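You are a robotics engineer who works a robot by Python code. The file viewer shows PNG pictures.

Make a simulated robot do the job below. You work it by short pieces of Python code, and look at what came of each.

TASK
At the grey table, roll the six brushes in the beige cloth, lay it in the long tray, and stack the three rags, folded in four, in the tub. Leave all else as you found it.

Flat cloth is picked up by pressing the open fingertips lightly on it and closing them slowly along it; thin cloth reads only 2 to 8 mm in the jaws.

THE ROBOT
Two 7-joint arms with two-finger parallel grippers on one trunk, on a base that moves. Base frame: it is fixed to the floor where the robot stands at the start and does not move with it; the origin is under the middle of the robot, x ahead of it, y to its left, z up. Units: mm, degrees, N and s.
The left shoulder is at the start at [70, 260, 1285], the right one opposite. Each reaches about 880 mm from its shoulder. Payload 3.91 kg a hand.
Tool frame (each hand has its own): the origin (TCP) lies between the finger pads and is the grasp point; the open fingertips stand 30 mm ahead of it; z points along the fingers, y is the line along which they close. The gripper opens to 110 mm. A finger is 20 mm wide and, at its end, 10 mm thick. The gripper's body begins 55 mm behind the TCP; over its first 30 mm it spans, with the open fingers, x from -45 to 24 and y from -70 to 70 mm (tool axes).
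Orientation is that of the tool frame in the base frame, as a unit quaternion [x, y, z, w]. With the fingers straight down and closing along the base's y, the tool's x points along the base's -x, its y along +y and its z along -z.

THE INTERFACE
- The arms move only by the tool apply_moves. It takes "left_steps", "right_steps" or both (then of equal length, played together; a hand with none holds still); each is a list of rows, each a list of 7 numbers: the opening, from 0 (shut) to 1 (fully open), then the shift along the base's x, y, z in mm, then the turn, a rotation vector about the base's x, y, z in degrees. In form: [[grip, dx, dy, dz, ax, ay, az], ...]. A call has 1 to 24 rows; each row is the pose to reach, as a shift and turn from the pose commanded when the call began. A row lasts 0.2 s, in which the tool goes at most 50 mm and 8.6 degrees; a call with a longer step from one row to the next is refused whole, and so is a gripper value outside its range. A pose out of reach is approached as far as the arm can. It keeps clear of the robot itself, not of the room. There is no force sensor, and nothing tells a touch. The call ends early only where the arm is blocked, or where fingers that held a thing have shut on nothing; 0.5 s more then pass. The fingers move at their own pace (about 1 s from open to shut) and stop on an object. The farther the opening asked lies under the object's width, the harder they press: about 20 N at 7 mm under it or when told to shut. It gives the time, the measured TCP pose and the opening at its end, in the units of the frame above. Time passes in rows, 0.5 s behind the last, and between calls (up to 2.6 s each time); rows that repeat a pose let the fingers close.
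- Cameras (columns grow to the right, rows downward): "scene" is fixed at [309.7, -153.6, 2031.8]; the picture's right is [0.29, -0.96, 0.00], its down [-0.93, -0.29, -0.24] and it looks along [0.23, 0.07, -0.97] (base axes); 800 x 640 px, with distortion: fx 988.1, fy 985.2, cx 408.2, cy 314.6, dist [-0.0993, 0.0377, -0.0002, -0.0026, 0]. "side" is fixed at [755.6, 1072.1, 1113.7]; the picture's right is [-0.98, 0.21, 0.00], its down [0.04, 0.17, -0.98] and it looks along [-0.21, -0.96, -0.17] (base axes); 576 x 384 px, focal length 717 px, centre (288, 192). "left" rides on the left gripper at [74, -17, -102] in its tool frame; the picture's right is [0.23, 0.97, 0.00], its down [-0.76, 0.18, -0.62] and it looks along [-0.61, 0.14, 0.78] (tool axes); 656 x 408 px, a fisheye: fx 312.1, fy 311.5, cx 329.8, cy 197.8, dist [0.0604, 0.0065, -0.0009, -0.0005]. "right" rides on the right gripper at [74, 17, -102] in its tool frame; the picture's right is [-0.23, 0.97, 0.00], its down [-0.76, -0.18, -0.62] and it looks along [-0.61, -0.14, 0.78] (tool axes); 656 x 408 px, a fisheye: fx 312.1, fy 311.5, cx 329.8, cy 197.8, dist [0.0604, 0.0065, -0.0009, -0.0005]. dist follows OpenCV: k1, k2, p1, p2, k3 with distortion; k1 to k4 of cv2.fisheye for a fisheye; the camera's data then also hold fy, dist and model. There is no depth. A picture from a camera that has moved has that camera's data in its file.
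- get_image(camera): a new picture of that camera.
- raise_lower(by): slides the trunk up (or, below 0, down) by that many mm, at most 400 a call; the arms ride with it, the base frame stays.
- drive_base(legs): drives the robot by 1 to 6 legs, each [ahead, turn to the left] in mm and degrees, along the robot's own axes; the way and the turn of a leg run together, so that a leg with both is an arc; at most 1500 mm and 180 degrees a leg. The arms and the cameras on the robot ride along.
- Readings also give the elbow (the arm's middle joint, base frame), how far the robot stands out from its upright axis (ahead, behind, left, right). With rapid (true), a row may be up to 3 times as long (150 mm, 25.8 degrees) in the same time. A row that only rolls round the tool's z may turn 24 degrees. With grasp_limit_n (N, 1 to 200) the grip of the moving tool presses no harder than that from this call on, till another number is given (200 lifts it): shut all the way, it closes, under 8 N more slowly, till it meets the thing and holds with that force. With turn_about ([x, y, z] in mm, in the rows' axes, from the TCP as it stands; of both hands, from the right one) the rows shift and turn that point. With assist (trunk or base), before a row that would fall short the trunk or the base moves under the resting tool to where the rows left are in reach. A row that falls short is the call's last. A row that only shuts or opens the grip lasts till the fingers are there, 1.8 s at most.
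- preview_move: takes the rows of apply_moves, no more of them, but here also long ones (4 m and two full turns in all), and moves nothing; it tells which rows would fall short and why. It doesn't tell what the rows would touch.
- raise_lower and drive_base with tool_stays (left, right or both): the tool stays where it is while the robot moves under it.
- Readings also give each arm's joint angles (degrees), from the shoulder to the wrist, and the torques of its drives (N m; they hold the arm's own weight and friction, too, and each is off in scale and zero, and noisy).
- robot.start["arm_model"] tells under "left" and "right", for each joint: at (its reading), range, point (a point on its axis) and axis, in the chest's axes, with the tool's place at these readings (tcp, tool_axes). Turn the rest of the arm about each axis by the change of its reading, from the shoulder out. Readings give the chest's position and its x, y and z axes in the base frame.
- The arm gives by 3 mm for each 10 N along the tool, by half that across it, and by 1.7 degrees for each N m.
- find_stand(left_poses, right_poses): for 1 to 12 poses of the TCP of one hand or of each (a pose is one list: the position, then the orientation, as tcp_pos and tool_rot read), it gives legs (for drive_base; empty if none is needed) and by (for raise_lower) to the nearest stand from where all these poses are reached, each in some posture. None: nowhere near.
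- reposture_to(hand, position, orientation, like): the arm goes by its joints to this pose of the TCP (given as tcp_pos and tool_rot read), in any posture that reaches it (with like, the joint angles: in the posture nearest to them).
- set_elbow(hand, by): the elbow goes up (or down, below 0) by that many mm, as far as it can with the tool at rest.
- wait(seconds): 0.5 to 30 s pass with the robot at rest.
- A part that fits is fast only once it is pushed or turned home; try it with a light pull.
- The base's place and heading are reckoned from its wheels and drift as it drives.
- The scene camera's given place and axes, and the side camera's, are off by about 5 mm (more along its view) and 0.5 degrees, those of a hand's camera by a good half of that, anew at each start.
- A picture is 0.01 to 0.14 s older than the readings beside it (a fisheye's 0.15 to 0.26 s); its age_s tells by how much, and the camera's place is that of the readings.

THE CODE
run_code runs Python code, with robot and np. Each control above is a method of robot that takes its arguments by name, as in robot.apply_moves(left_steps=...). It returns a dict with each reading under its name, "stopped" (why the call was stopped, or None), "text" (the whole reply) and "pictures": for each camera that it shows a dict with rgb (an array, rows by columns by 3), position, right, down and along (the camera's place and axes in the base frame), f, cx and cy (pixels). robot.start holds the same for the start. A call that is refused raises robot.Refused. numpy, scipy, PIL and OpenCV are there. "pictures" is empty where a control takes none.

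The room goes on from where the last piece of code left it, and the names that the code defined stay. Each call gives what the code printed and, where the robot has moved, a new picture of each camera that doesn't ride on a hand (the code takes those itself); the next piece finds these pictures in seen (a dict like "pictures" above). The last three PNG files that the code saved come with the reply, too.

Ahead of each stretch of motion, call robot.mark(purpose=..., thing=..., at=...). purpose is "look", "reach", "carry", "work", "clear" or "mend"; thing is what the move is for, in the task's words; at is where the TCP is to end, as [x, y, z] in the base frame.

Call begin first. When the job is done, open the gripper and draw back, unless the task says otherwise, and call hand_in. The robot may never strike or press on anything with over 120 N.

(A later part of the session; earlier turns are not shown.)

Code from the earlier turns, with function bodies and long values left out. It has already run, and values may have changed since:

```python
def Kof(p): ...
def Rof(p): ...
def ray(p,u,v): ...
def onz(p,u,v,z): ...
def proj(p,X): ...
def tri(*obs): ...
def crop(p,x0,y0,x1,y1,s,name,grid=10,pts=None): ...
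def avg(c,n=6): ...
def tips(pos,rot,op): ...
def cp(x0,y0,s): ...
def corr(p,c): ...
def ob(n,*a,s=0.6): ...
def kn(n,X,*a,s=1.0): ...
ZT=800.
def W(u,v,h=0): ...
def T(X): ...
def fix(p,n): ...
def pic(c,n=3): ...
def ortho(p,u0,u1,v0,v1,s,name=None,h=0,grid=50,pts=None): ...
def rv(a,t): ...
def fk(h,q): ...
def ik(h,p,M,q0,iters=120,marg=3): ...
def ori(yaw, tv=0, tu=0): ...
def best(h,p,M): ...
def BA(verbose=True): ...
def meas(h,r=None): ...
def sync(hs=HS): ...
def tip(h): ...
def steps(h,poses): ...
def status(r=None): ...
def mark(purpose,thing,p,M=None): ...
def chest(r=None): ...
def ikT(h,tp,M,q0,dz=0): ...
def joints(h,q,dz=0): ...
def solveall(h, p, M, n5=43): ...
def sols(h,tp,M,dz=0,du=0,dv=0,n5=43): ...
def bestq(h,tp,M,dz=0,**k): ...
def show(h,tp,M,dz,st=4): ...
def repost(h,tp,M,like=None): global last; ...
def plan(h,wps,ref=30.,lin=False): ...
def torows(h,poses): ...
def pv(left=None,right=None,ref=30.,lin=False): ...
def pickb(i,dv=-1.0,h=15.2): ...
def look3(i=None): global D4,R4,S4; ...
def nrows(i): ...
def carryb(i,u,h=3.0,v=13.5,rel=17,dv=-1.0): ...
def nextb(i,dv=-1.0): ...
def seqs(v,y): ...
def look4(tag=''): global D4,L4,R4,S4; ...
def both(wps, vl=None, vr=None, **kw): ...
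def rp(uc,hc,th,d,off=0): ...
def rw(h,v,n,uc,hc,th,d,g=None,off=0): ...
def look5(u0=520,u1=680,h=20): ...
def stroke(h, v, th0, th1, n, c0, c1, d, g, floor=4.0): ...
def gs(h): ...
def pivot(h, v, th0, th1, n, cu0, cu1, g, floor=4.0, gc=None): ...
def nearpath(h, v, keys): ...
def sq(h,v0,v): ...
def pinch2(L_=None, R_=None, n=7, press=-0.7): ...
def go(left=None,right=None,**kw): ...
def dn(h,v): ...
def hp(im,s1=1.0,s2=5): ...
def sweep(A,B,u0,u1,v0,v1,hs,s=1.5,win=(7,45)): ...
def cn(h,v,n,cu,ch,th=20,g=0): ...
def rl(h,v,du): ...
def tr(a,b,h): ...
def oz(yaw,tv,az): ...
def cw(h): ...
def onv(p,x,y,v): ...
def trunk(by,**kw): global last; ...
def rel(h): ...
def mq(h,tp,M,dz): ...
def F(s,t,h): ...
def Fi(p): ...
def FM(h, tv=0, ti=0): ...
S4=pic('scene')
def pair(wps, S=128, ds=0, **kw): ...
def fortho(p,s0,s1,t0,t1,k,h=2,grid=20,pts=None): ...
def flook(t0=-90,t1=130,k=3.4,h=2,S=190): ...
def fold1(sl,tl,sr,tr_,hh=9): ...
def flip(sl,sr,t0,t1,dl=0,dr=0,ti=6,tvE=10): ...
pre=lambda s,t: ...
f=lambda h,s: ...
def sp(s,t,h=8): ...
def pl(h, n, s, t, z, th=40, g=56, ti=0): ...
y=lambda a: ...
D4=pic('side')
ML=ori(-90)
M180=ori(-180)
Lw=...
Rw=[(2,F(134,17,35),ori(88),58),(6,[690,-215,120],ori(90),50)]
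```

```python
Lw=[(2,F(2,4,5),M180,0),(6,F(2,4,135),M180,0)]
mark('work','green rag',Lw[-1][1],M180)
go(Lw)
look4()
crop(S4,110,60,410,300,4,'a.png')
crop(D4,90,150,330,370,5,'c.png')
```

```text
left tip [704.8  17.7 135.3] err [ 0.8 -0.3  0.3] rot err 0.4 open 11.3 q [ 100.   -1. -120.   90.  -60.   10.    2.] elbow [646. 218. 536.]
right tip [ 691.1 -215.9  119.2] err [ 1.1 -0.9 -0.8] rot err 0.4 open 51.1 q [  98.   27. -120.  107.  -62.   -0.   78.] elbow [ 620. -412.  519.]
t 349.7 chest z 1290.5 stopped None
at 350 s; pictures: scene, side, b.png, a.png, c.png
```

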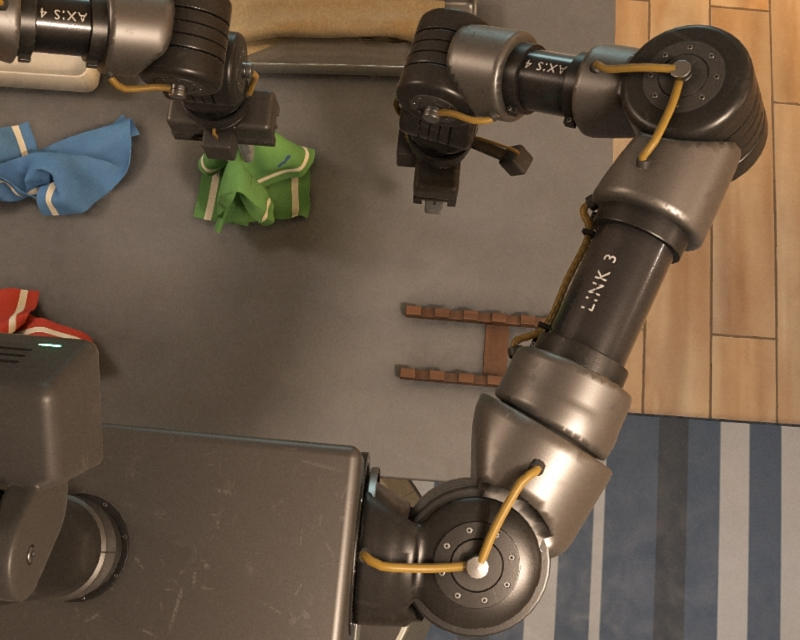

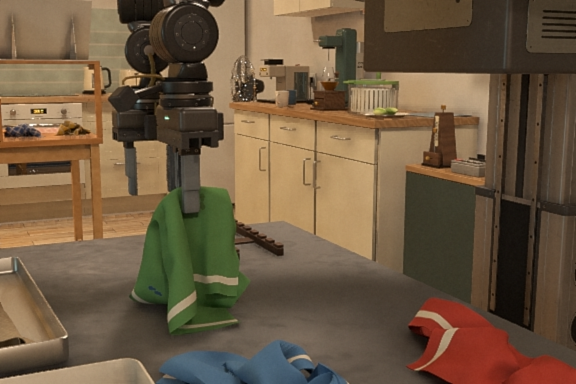

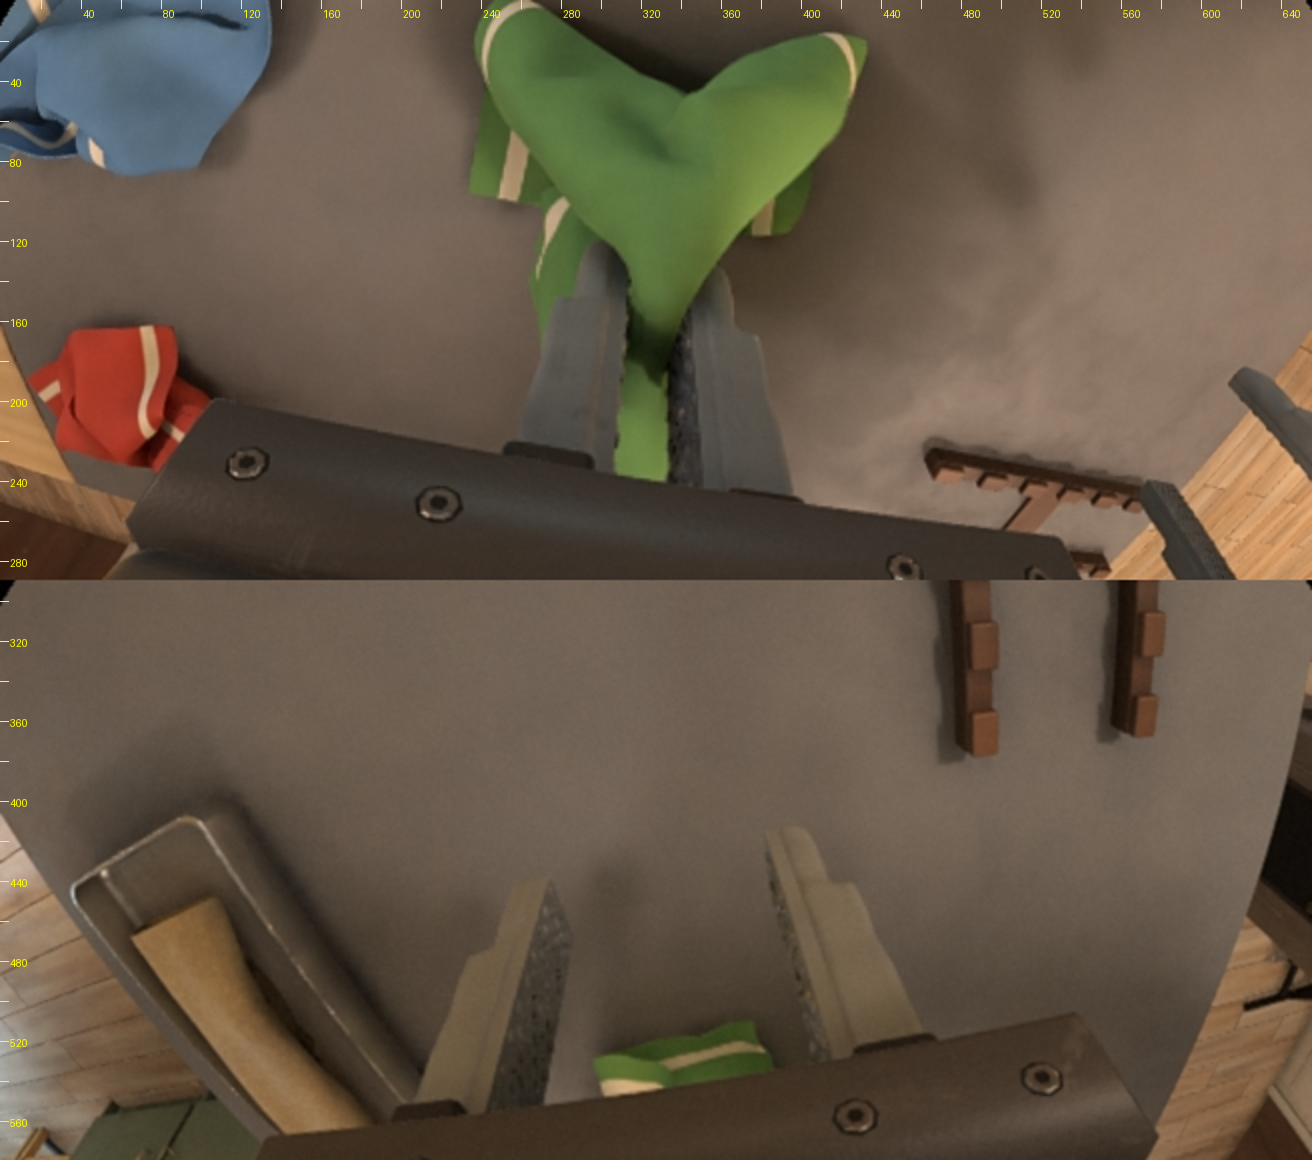

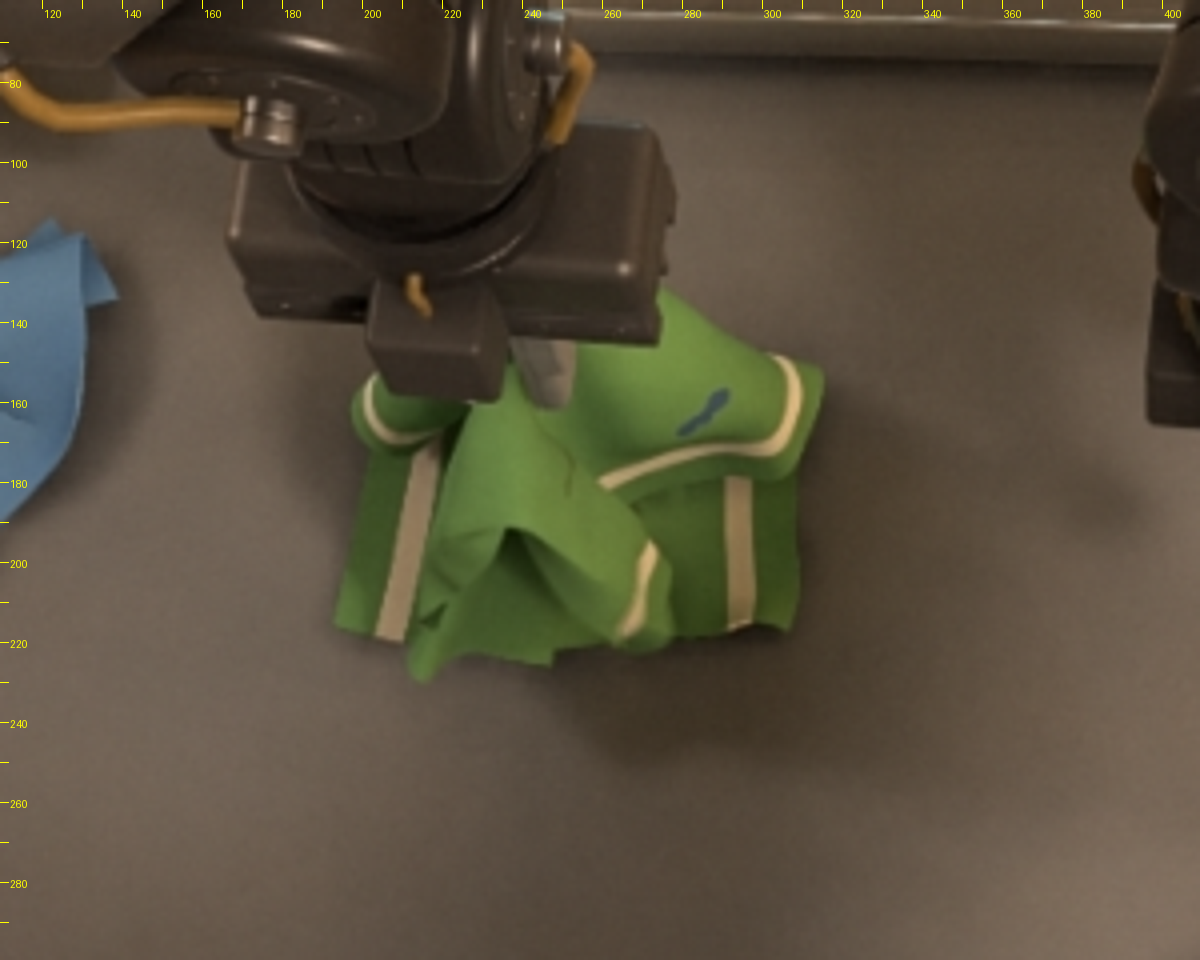

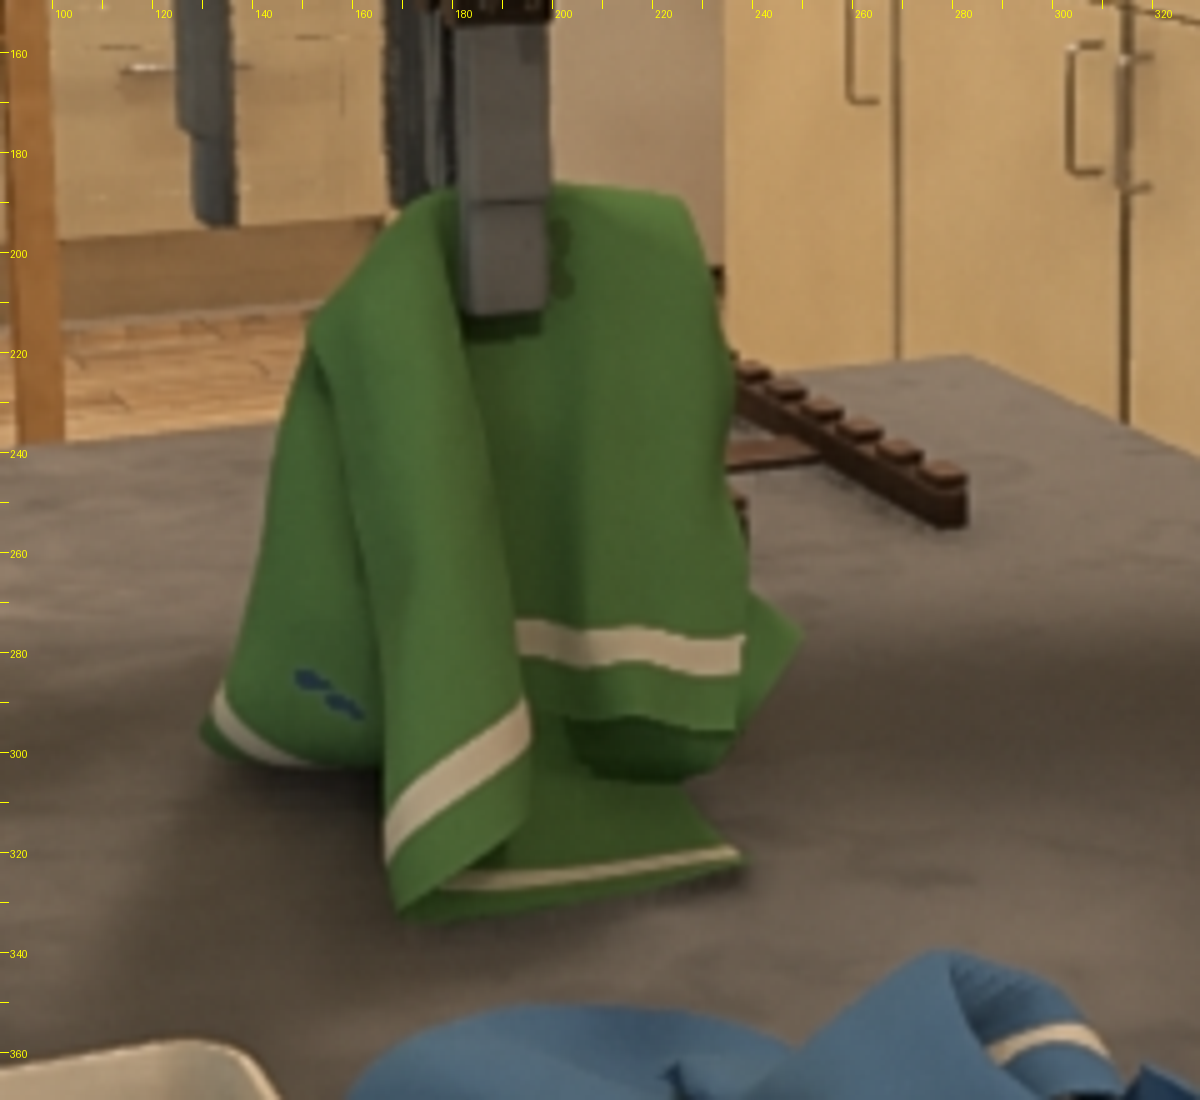

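```python
for nm,q in dict(BL=(193,216),BR=(306,216.5),FL=(202,172),FR=(308,180)).items(): print(nm,T(onz(S4,*q,ZT+2)).round(0))
Lw=[(3,[760,22,112],oz(-170,6,0),0),(4,[792,24,32],oz(-150,10,0),0)]
Lw2=[(1,None,None,36),(5,[740,70,105],ori(-115),48),(4,[690,96,75],ori(-90),48)]
Rw2=[(10,[690,-60,75],ori(90),48)]
print(pv(Lw+Lw2,[(7,)]+Rw2))
```

```text
BL [667.  94.   2.]
BR [679. -52.   2.]
FL [729.  91.   2.]
FR [729. -49.   2.]
left 17 rows; max step 28.6 mm 7.3 deg
right 17 rows; max step 25.3 mm 0.0 deg
every row is in reach
True
at 351 s; pictures: scene, side
```

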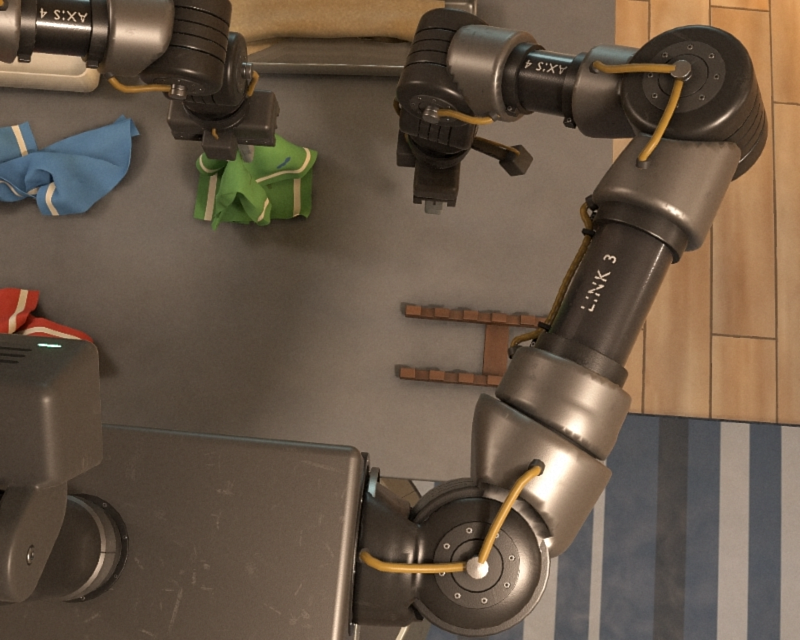

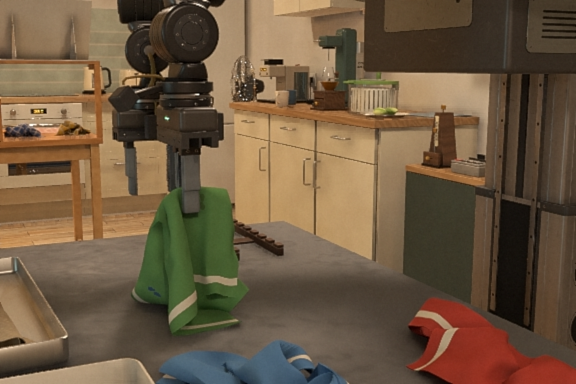

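```python
Lw=[(4,[812,22,112],oz(-180,12,0),0),(3,[812,22,40],oz(-180,12,0),0)]
Lw2=[(1,None,None,36),(3,[790,40,100],ori(-158,8,0),44),(9,[690,90,75],ori(-90),48)]
Rw2=[(5,),(8,[698,-50,75],ori(90),48)]
if pv(Lw+Lw2,[(7,)]+Rw2):
    mark('mend','green rag',Lw[-1][1],Lw[-1][2])
    go(Lw,quiet=True)
    mark('mend','green rag',Lw2[-1][1],Lw2[-1][2])
    go(Lw2,Rw2)
    look4(); flook(-90,170,3.0,2,150)
```

```text
left 20 rows; max step 39.2 mm 7.6 deg
right 20 rows; max step 33.8 mm 0.0 deg
every row is in reach
left tip [690.9  89.1  75.2] err [ 0.9 -0.9  0.2] rot err 0.3 open 47.6 q [  86.   12. -109.   94.  -70.   -5.   82.] elbow [646. 305. 446.]
right tip [699.  -51.3  74.4] err [ 1.  -1.3 -0.6] rot err 0.4 open 48.0 q [  91.    2. -118.   89.  -62.    1.   86.] elbow [ 650. -255.  473.]
t 357.1 chest z 1289.2 stopped None
at 357 s; pictures: scene, side, c.png, b.png, a.png
```

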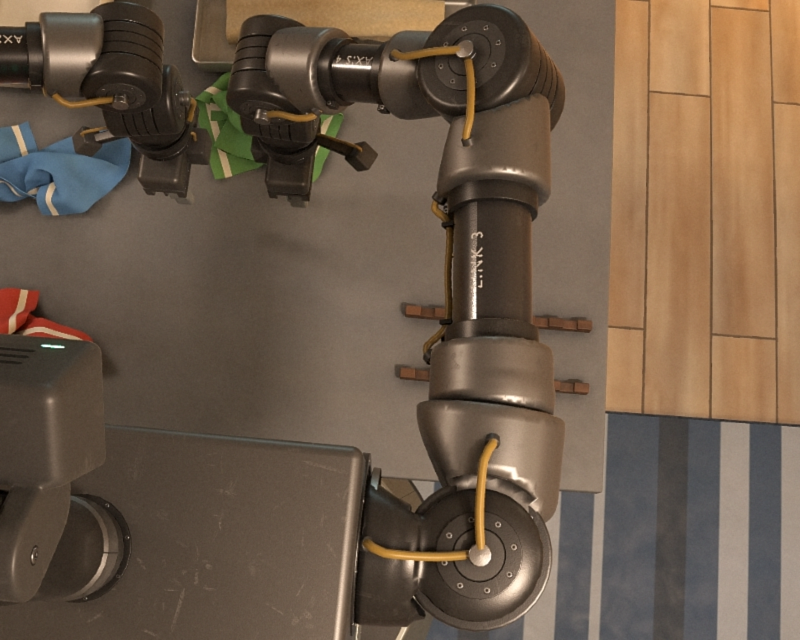

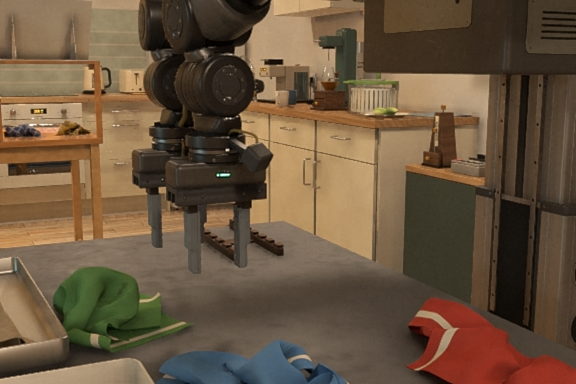

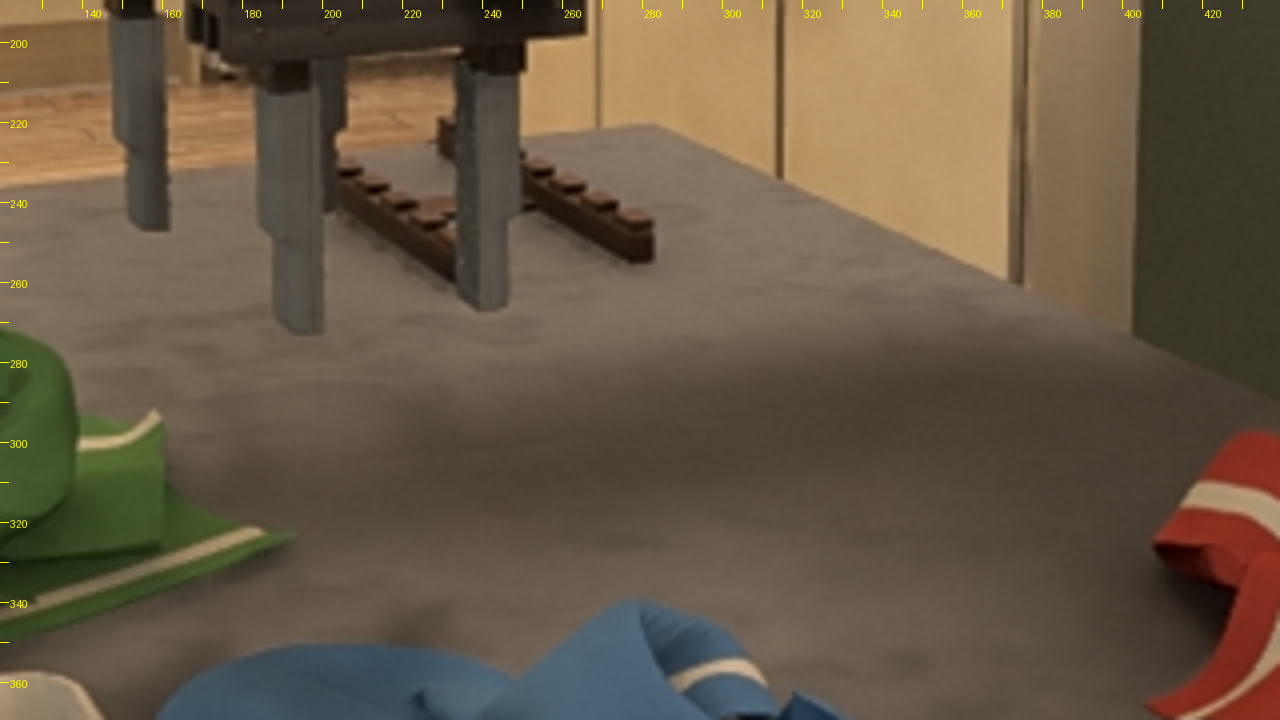

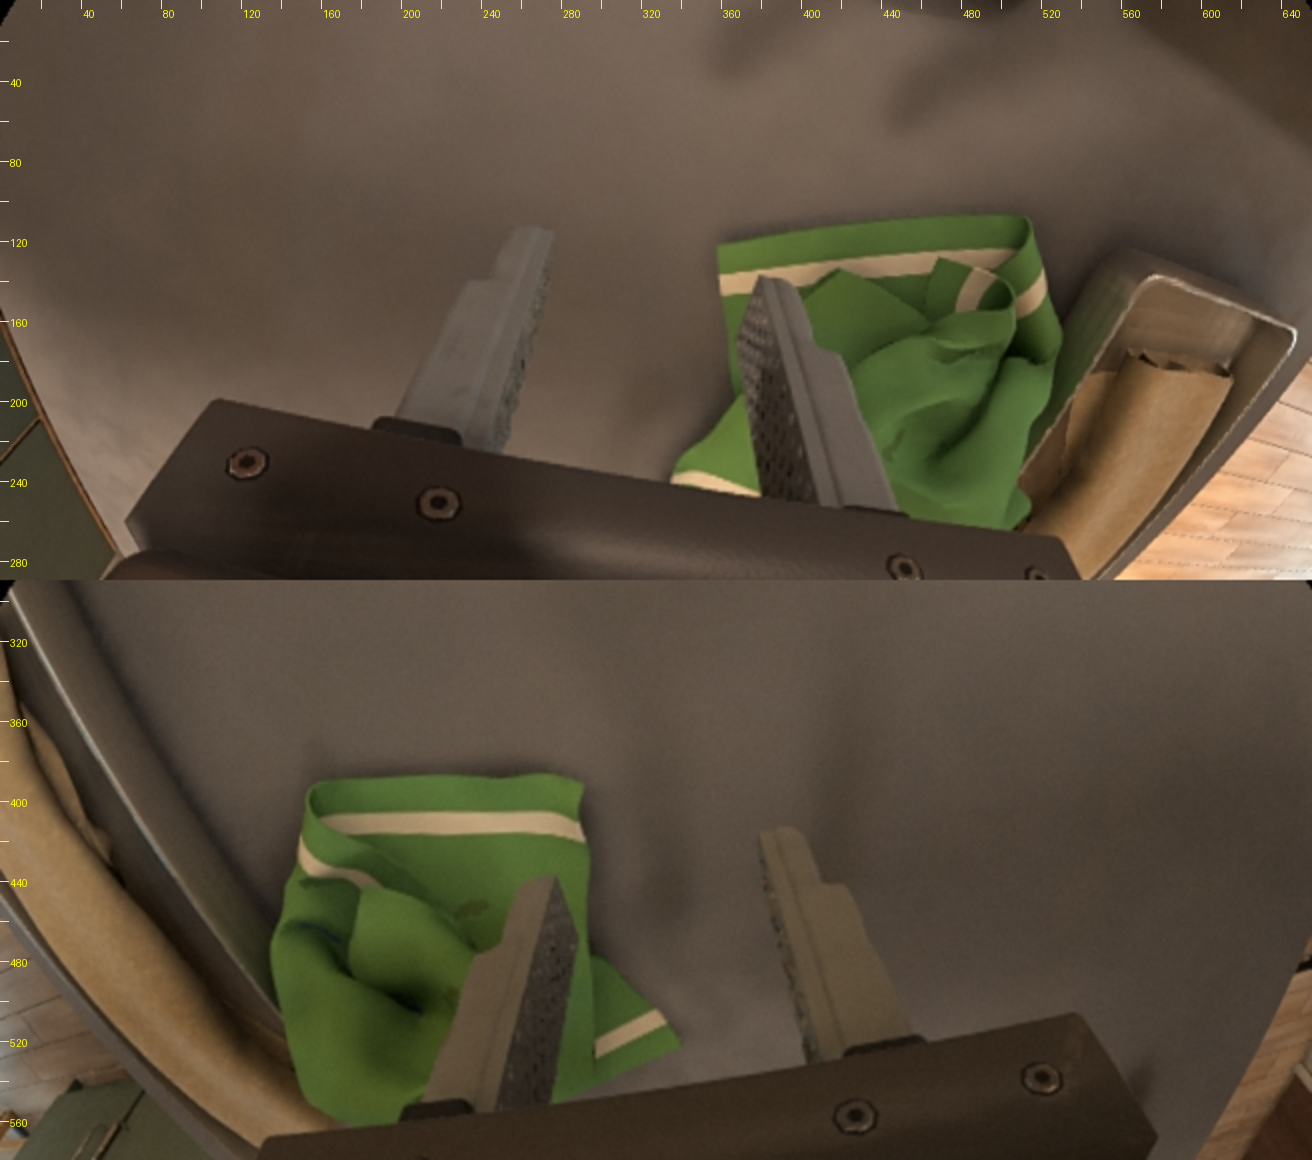

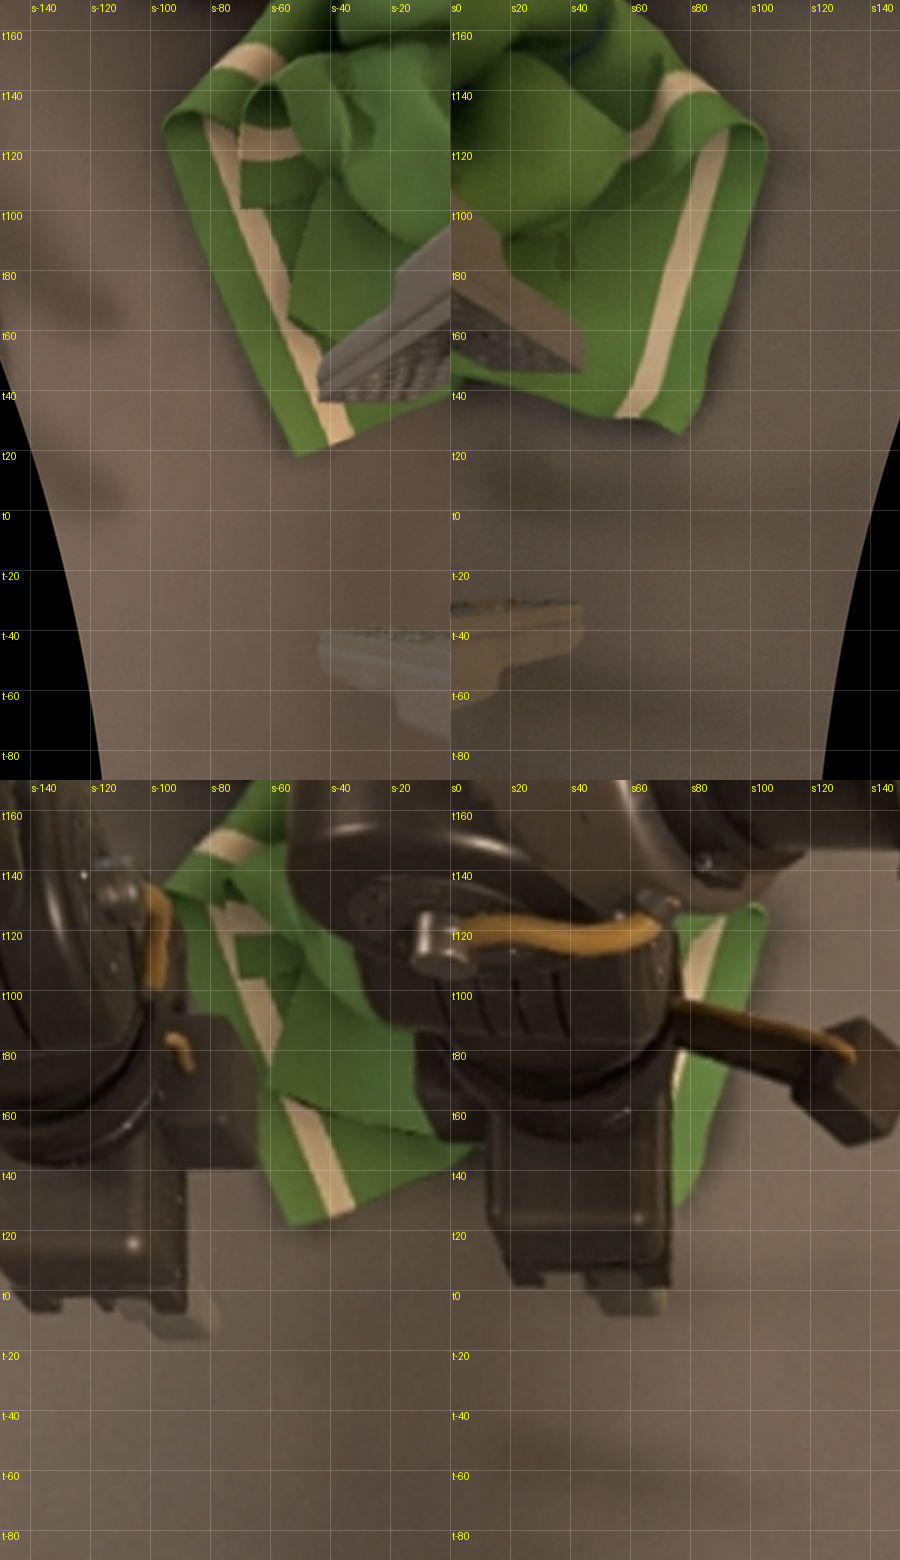

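```python
M=ori(73)
Rw=[(3,F(72,56,22),M,44),(2,F(72,57,5),M,44),(2,F(72,57,-1.1),M,44)]
Lw=[(4,F(-88,5,70),ori(-84),46)]
if pv(Lw,Rw):
    mark('mend','green rag',Rw[-1][1],M)
    go(Lw,Rw,quiet=True)
    go(right=[(6,None,None,0),(2,)])
    look4()
```

```text
left 7 rows; max step 6.0 mm 1.5 deg
right 7 rows; max step 35.7 mm 5.7 deg
every row is in reach
left tip [706.  107.8  71. ] err [ 1.  -0.2  1. ] rot err 0.5 open 47.6 q [  85.   14. -108.   92.  -70.   -5.   84.] elbow [644. 319. 442.]
right tip [758.1 -52.2   1.5] err [ 1.1 -0.2  2.6] rot err 0.4 open 2.7 q [  81.   -3. -121.   62.  -58.    6.   86.] elbow [ 641. -221.  409.]
t 362.3 chest z 1288.9 stopped None
at 362 s; pictures: scene, side, c.png, b.png
```

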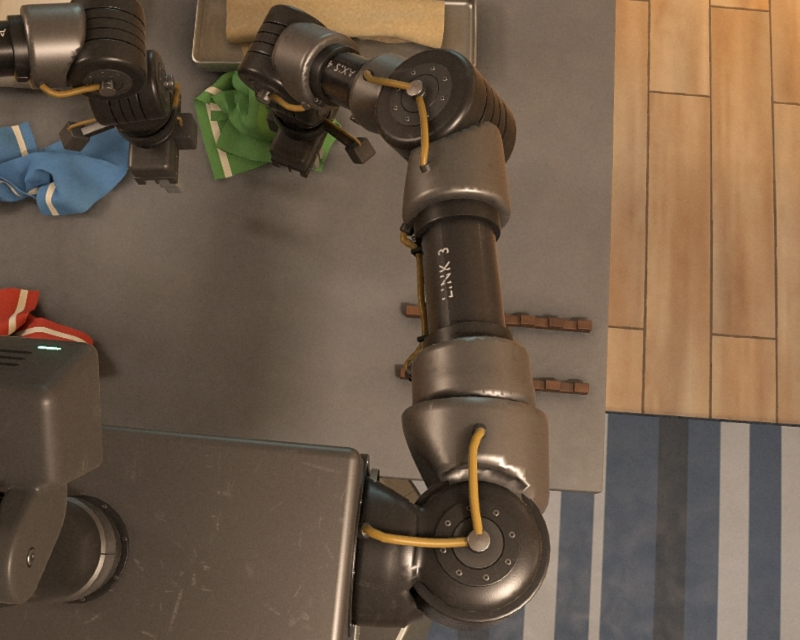

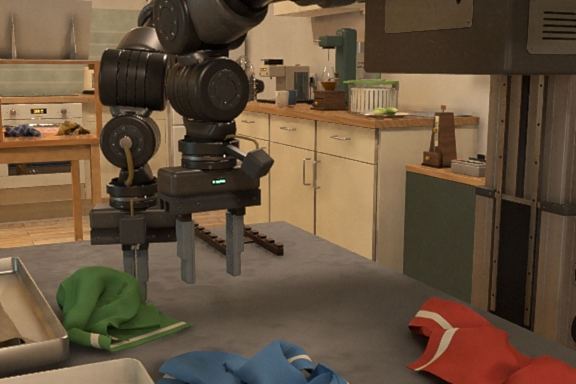

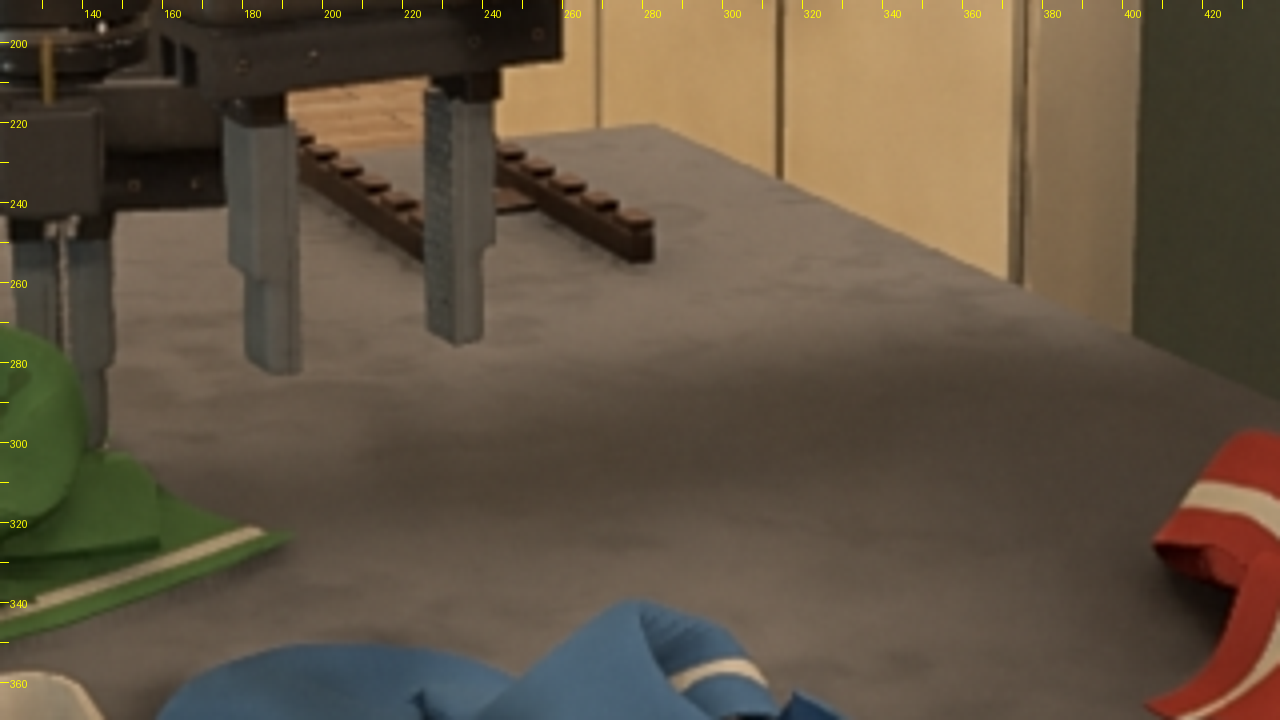

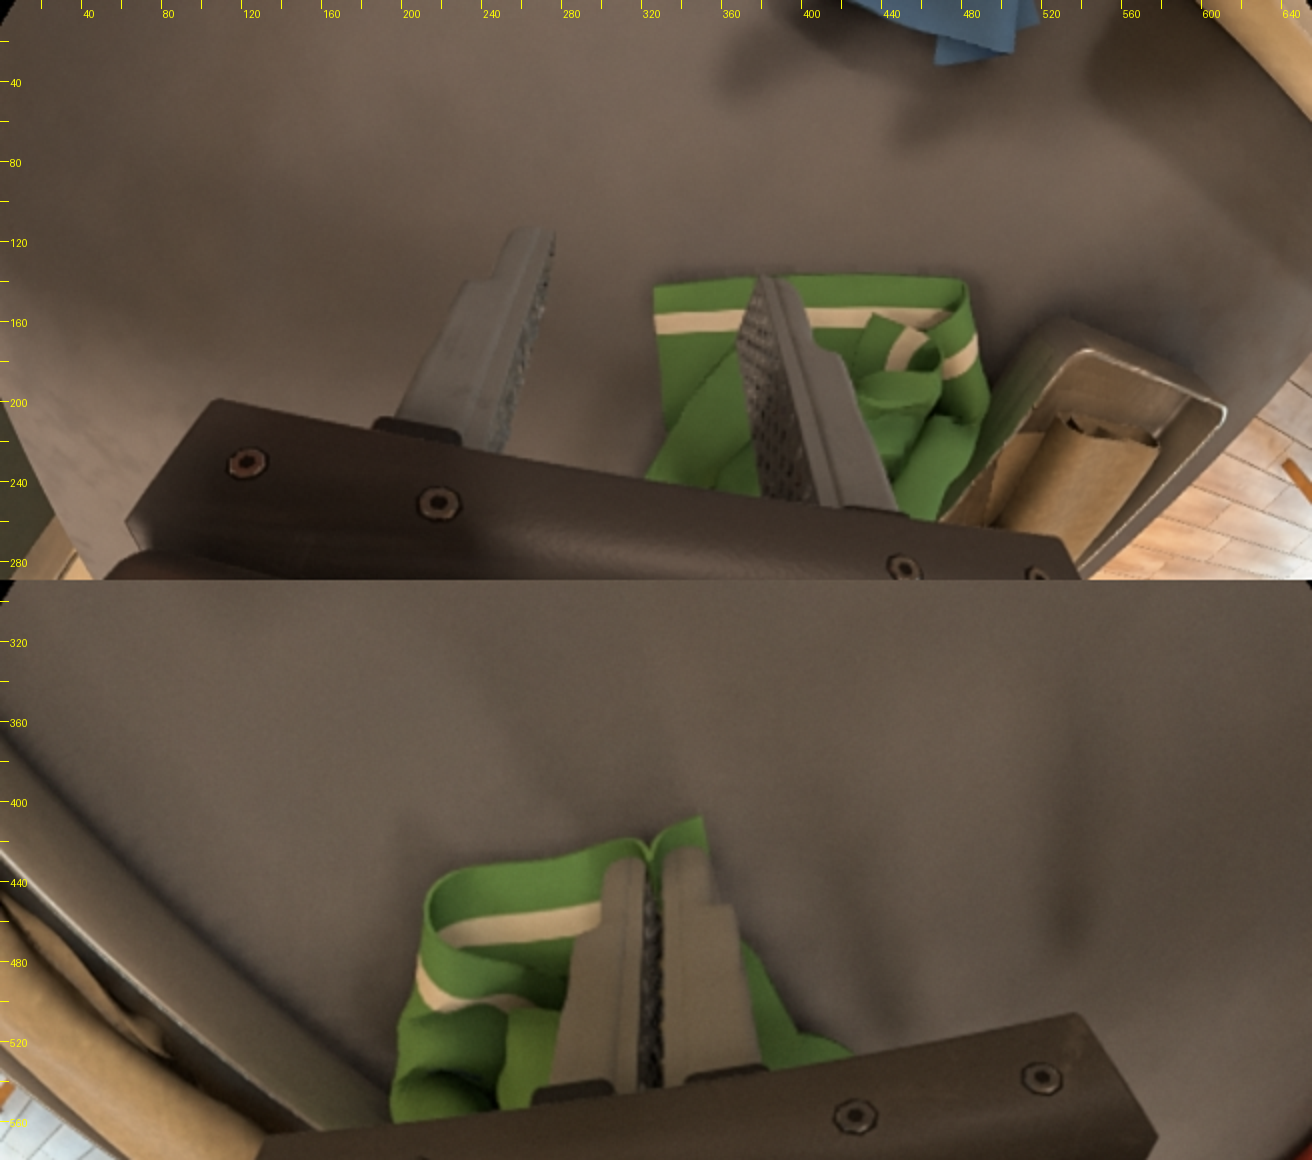

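```python
Rw=[(2,F(78,54,14),ori(76),0),(5,F(165,25,28),ori(90),0)]
Lw=[(3,),(4,F(-56,40,48),ori(-72),44)]
if pv(Lw,Rw):
    mark('mend','green rag',Rw[-1][1],Rw[-1][2])
    go(Lw,Rw)
    look4(); flook(-40,170,3.4,2,190)
```

```text
left 7 rows; max step 19.7 mm 3.0 deg
right 7 rows; max step 27.3 mm 2.8 deg
every row is in reach
left tip [741.5  74.8  47.6] err [ 1.5 -1.2 -0.4] rot err 0.3 open 44.5 q [  82.    7. -108.   76.  -70.   -3.   88.] elbow [646. 273. 421.]
right tip [ 726.  -146.5   27.7] err [ 1.  -1.5 -0.3] rot err 0.2 open 2.7 q [  88.   12. -124.   86.  -56.    0.   74.] elbow [ 645. -323.  451.]
t 364.9 chest z 1288.6 stopped None
at 365 s; pictures: scene, side, c.png, b.png, a.png
```

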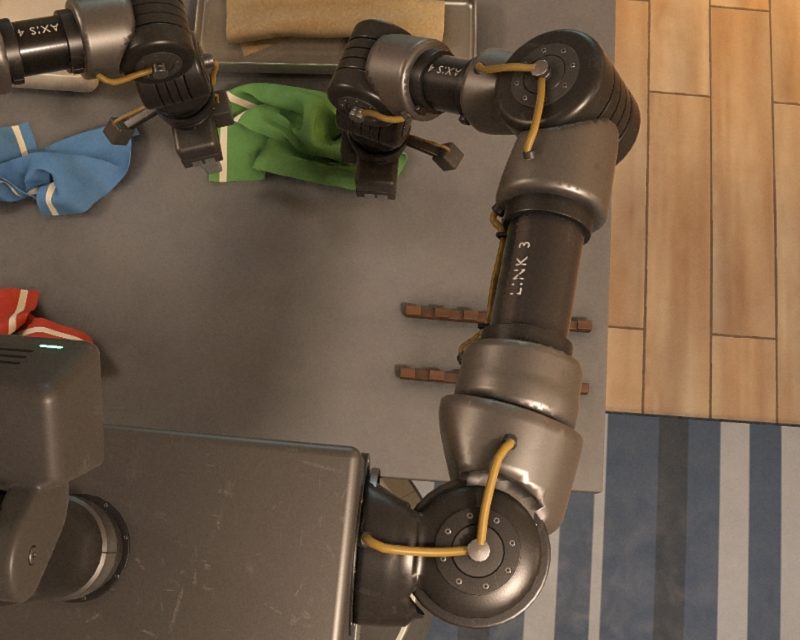

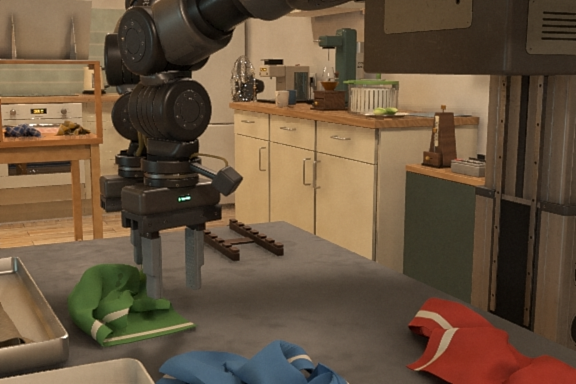

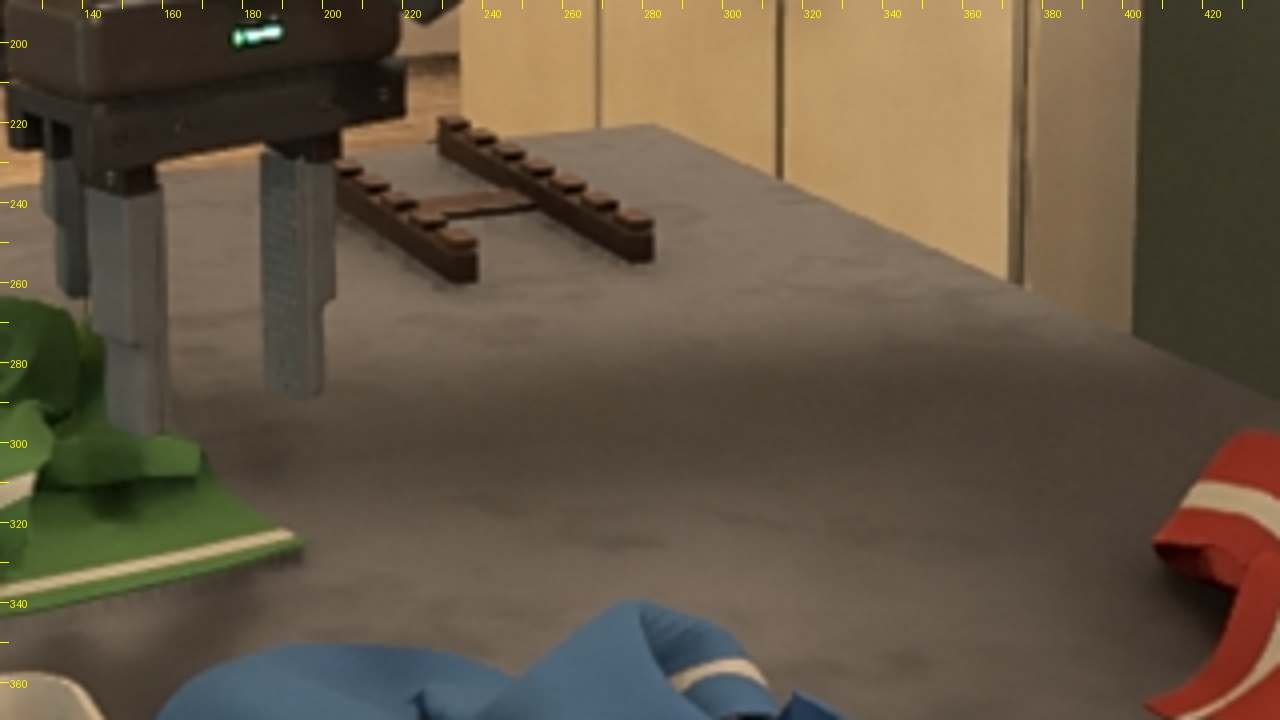

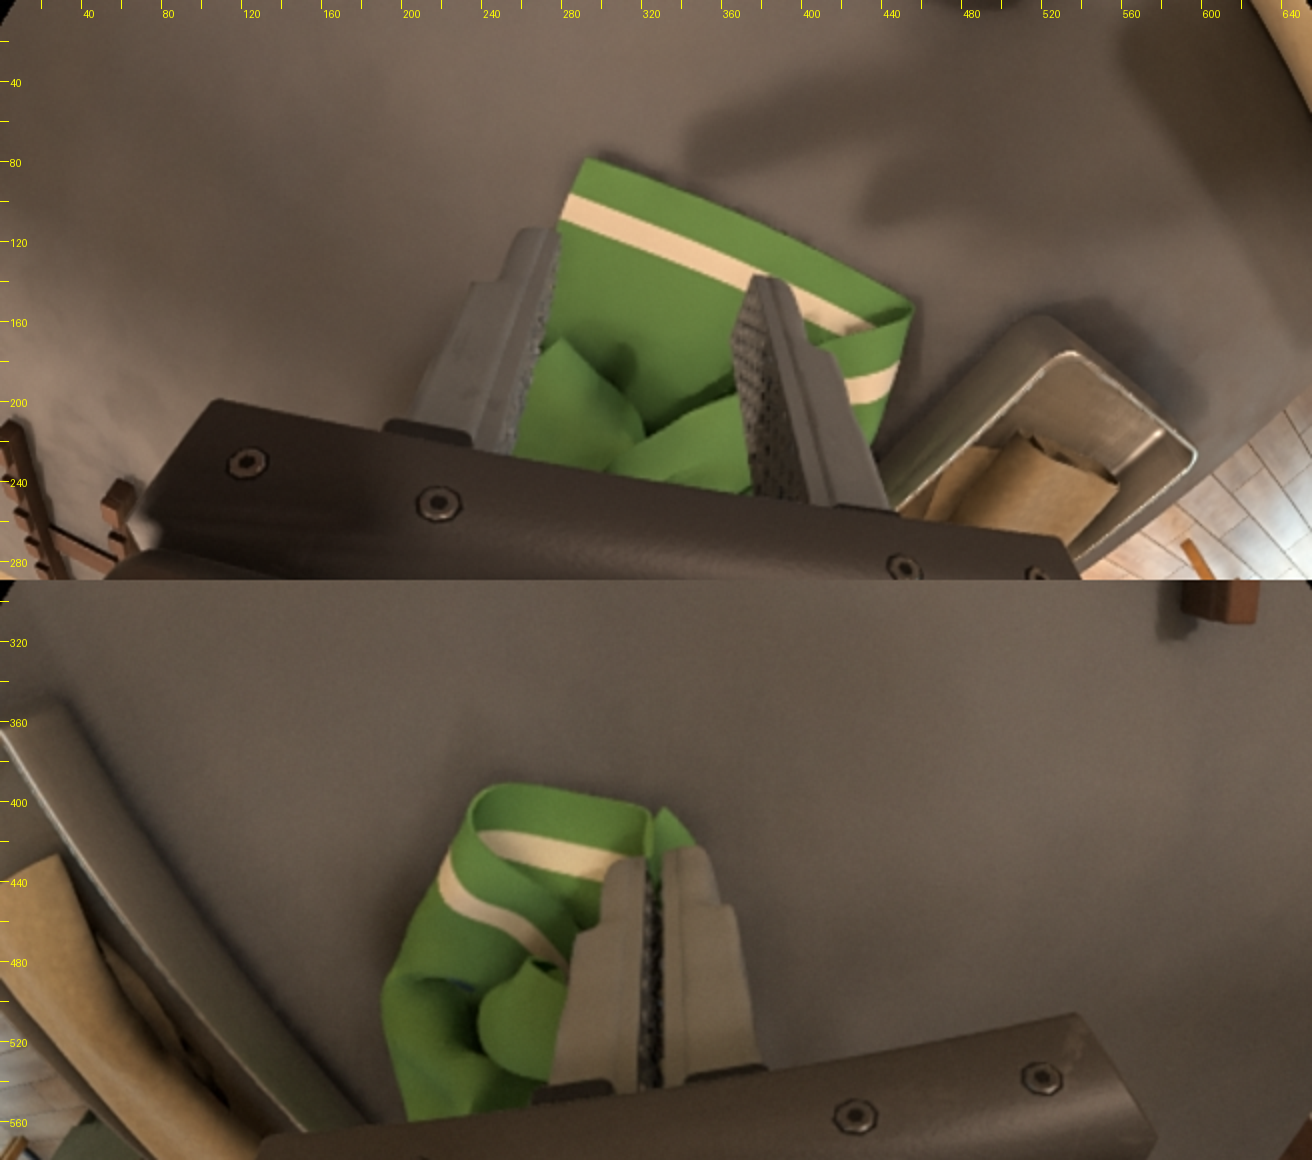

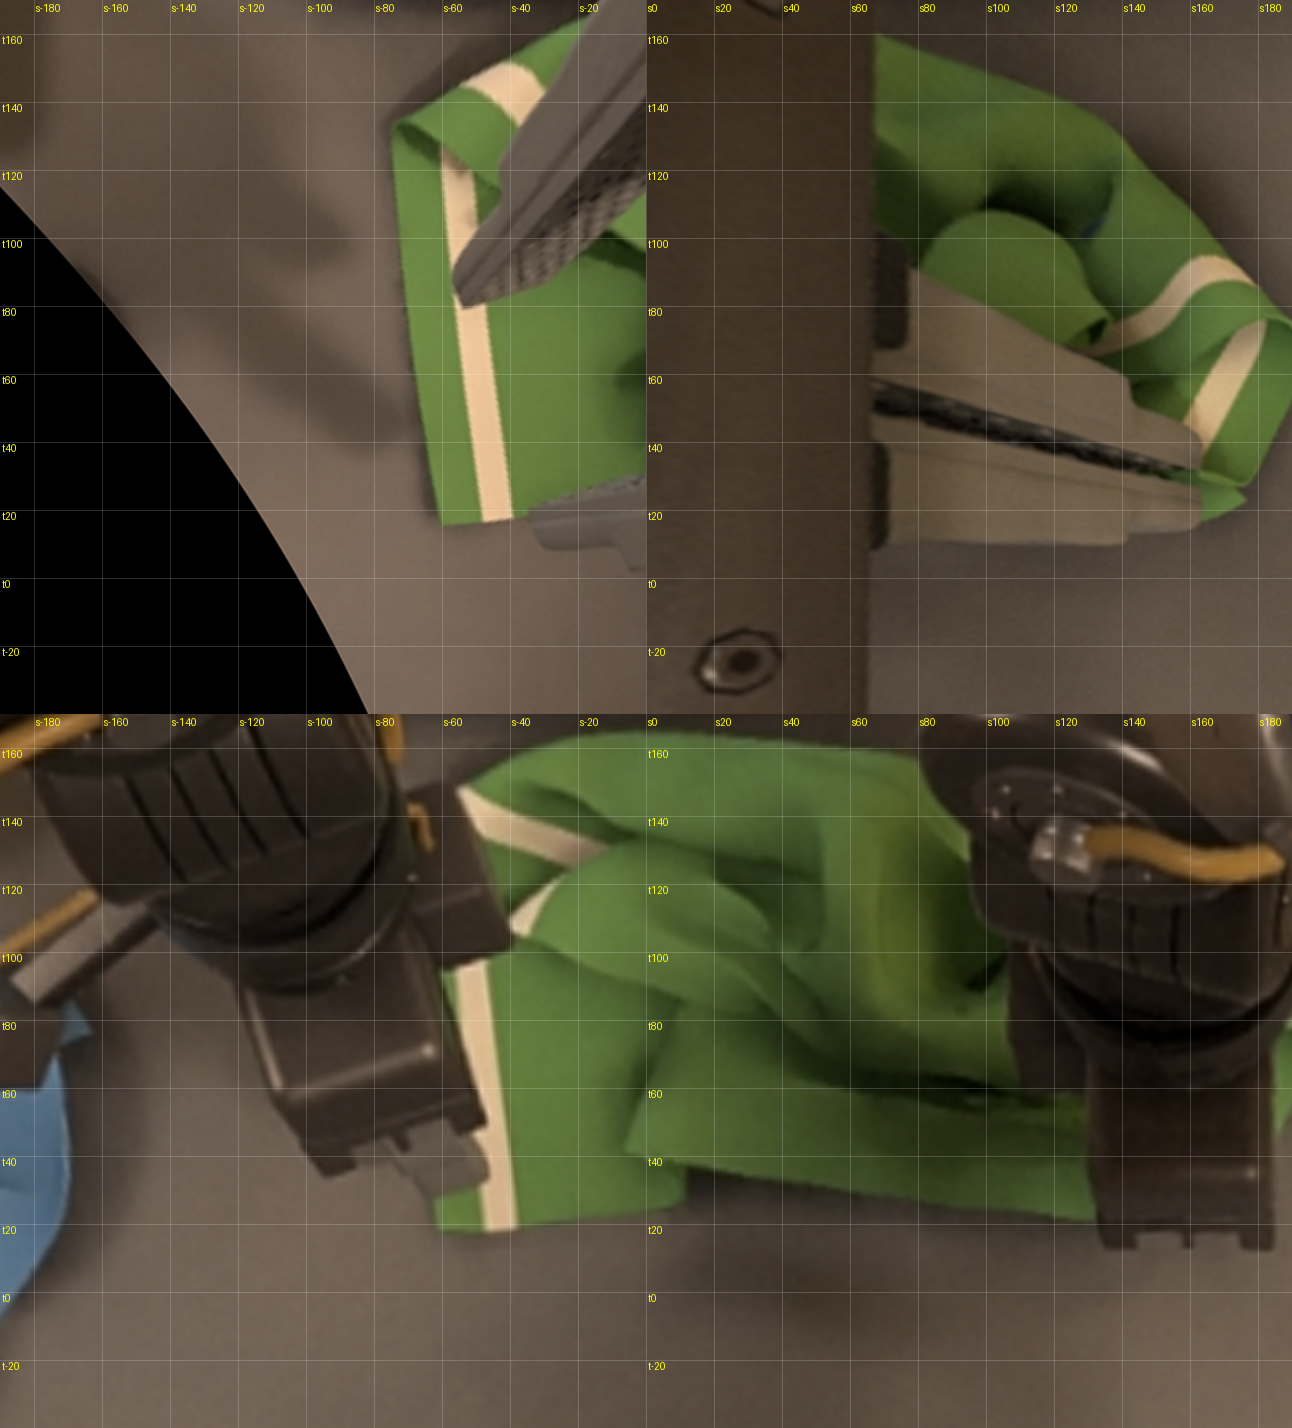

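```python
M=ori(-81)
Lw=[(2,F(-51,46,16),M,44),(1,F(-50.7,46.5,6),M,44),(2,F(-50.7,46.5,-1.1),M,44)]
mark('mend','green rag',Lw[-1][1],M)
go(Lw,quiet=True)
go([(6,None,None,0),(2,)])
look4()
```

```text
left tip [748.1  68.7   1.7] err [ 1.6 -2.   2.8] rot err 0.2 open 7.0 q [  78.    4. -112.   68.  -65.   -2.   75.] elbow [641. 251. 394.]
right tip [ 725.5 -146.9   27.1] err [ 0.5 -1.9 -0.9] rot err 0.2 open 2.7 q [  88.   12. -124.   86.  -56.    0.   74.] elbow [ 645. -323.  450.]
t 373.7 chest z 1288.6 stopped None
at 374 s; pictures: scene, side, c.png, b.png
```

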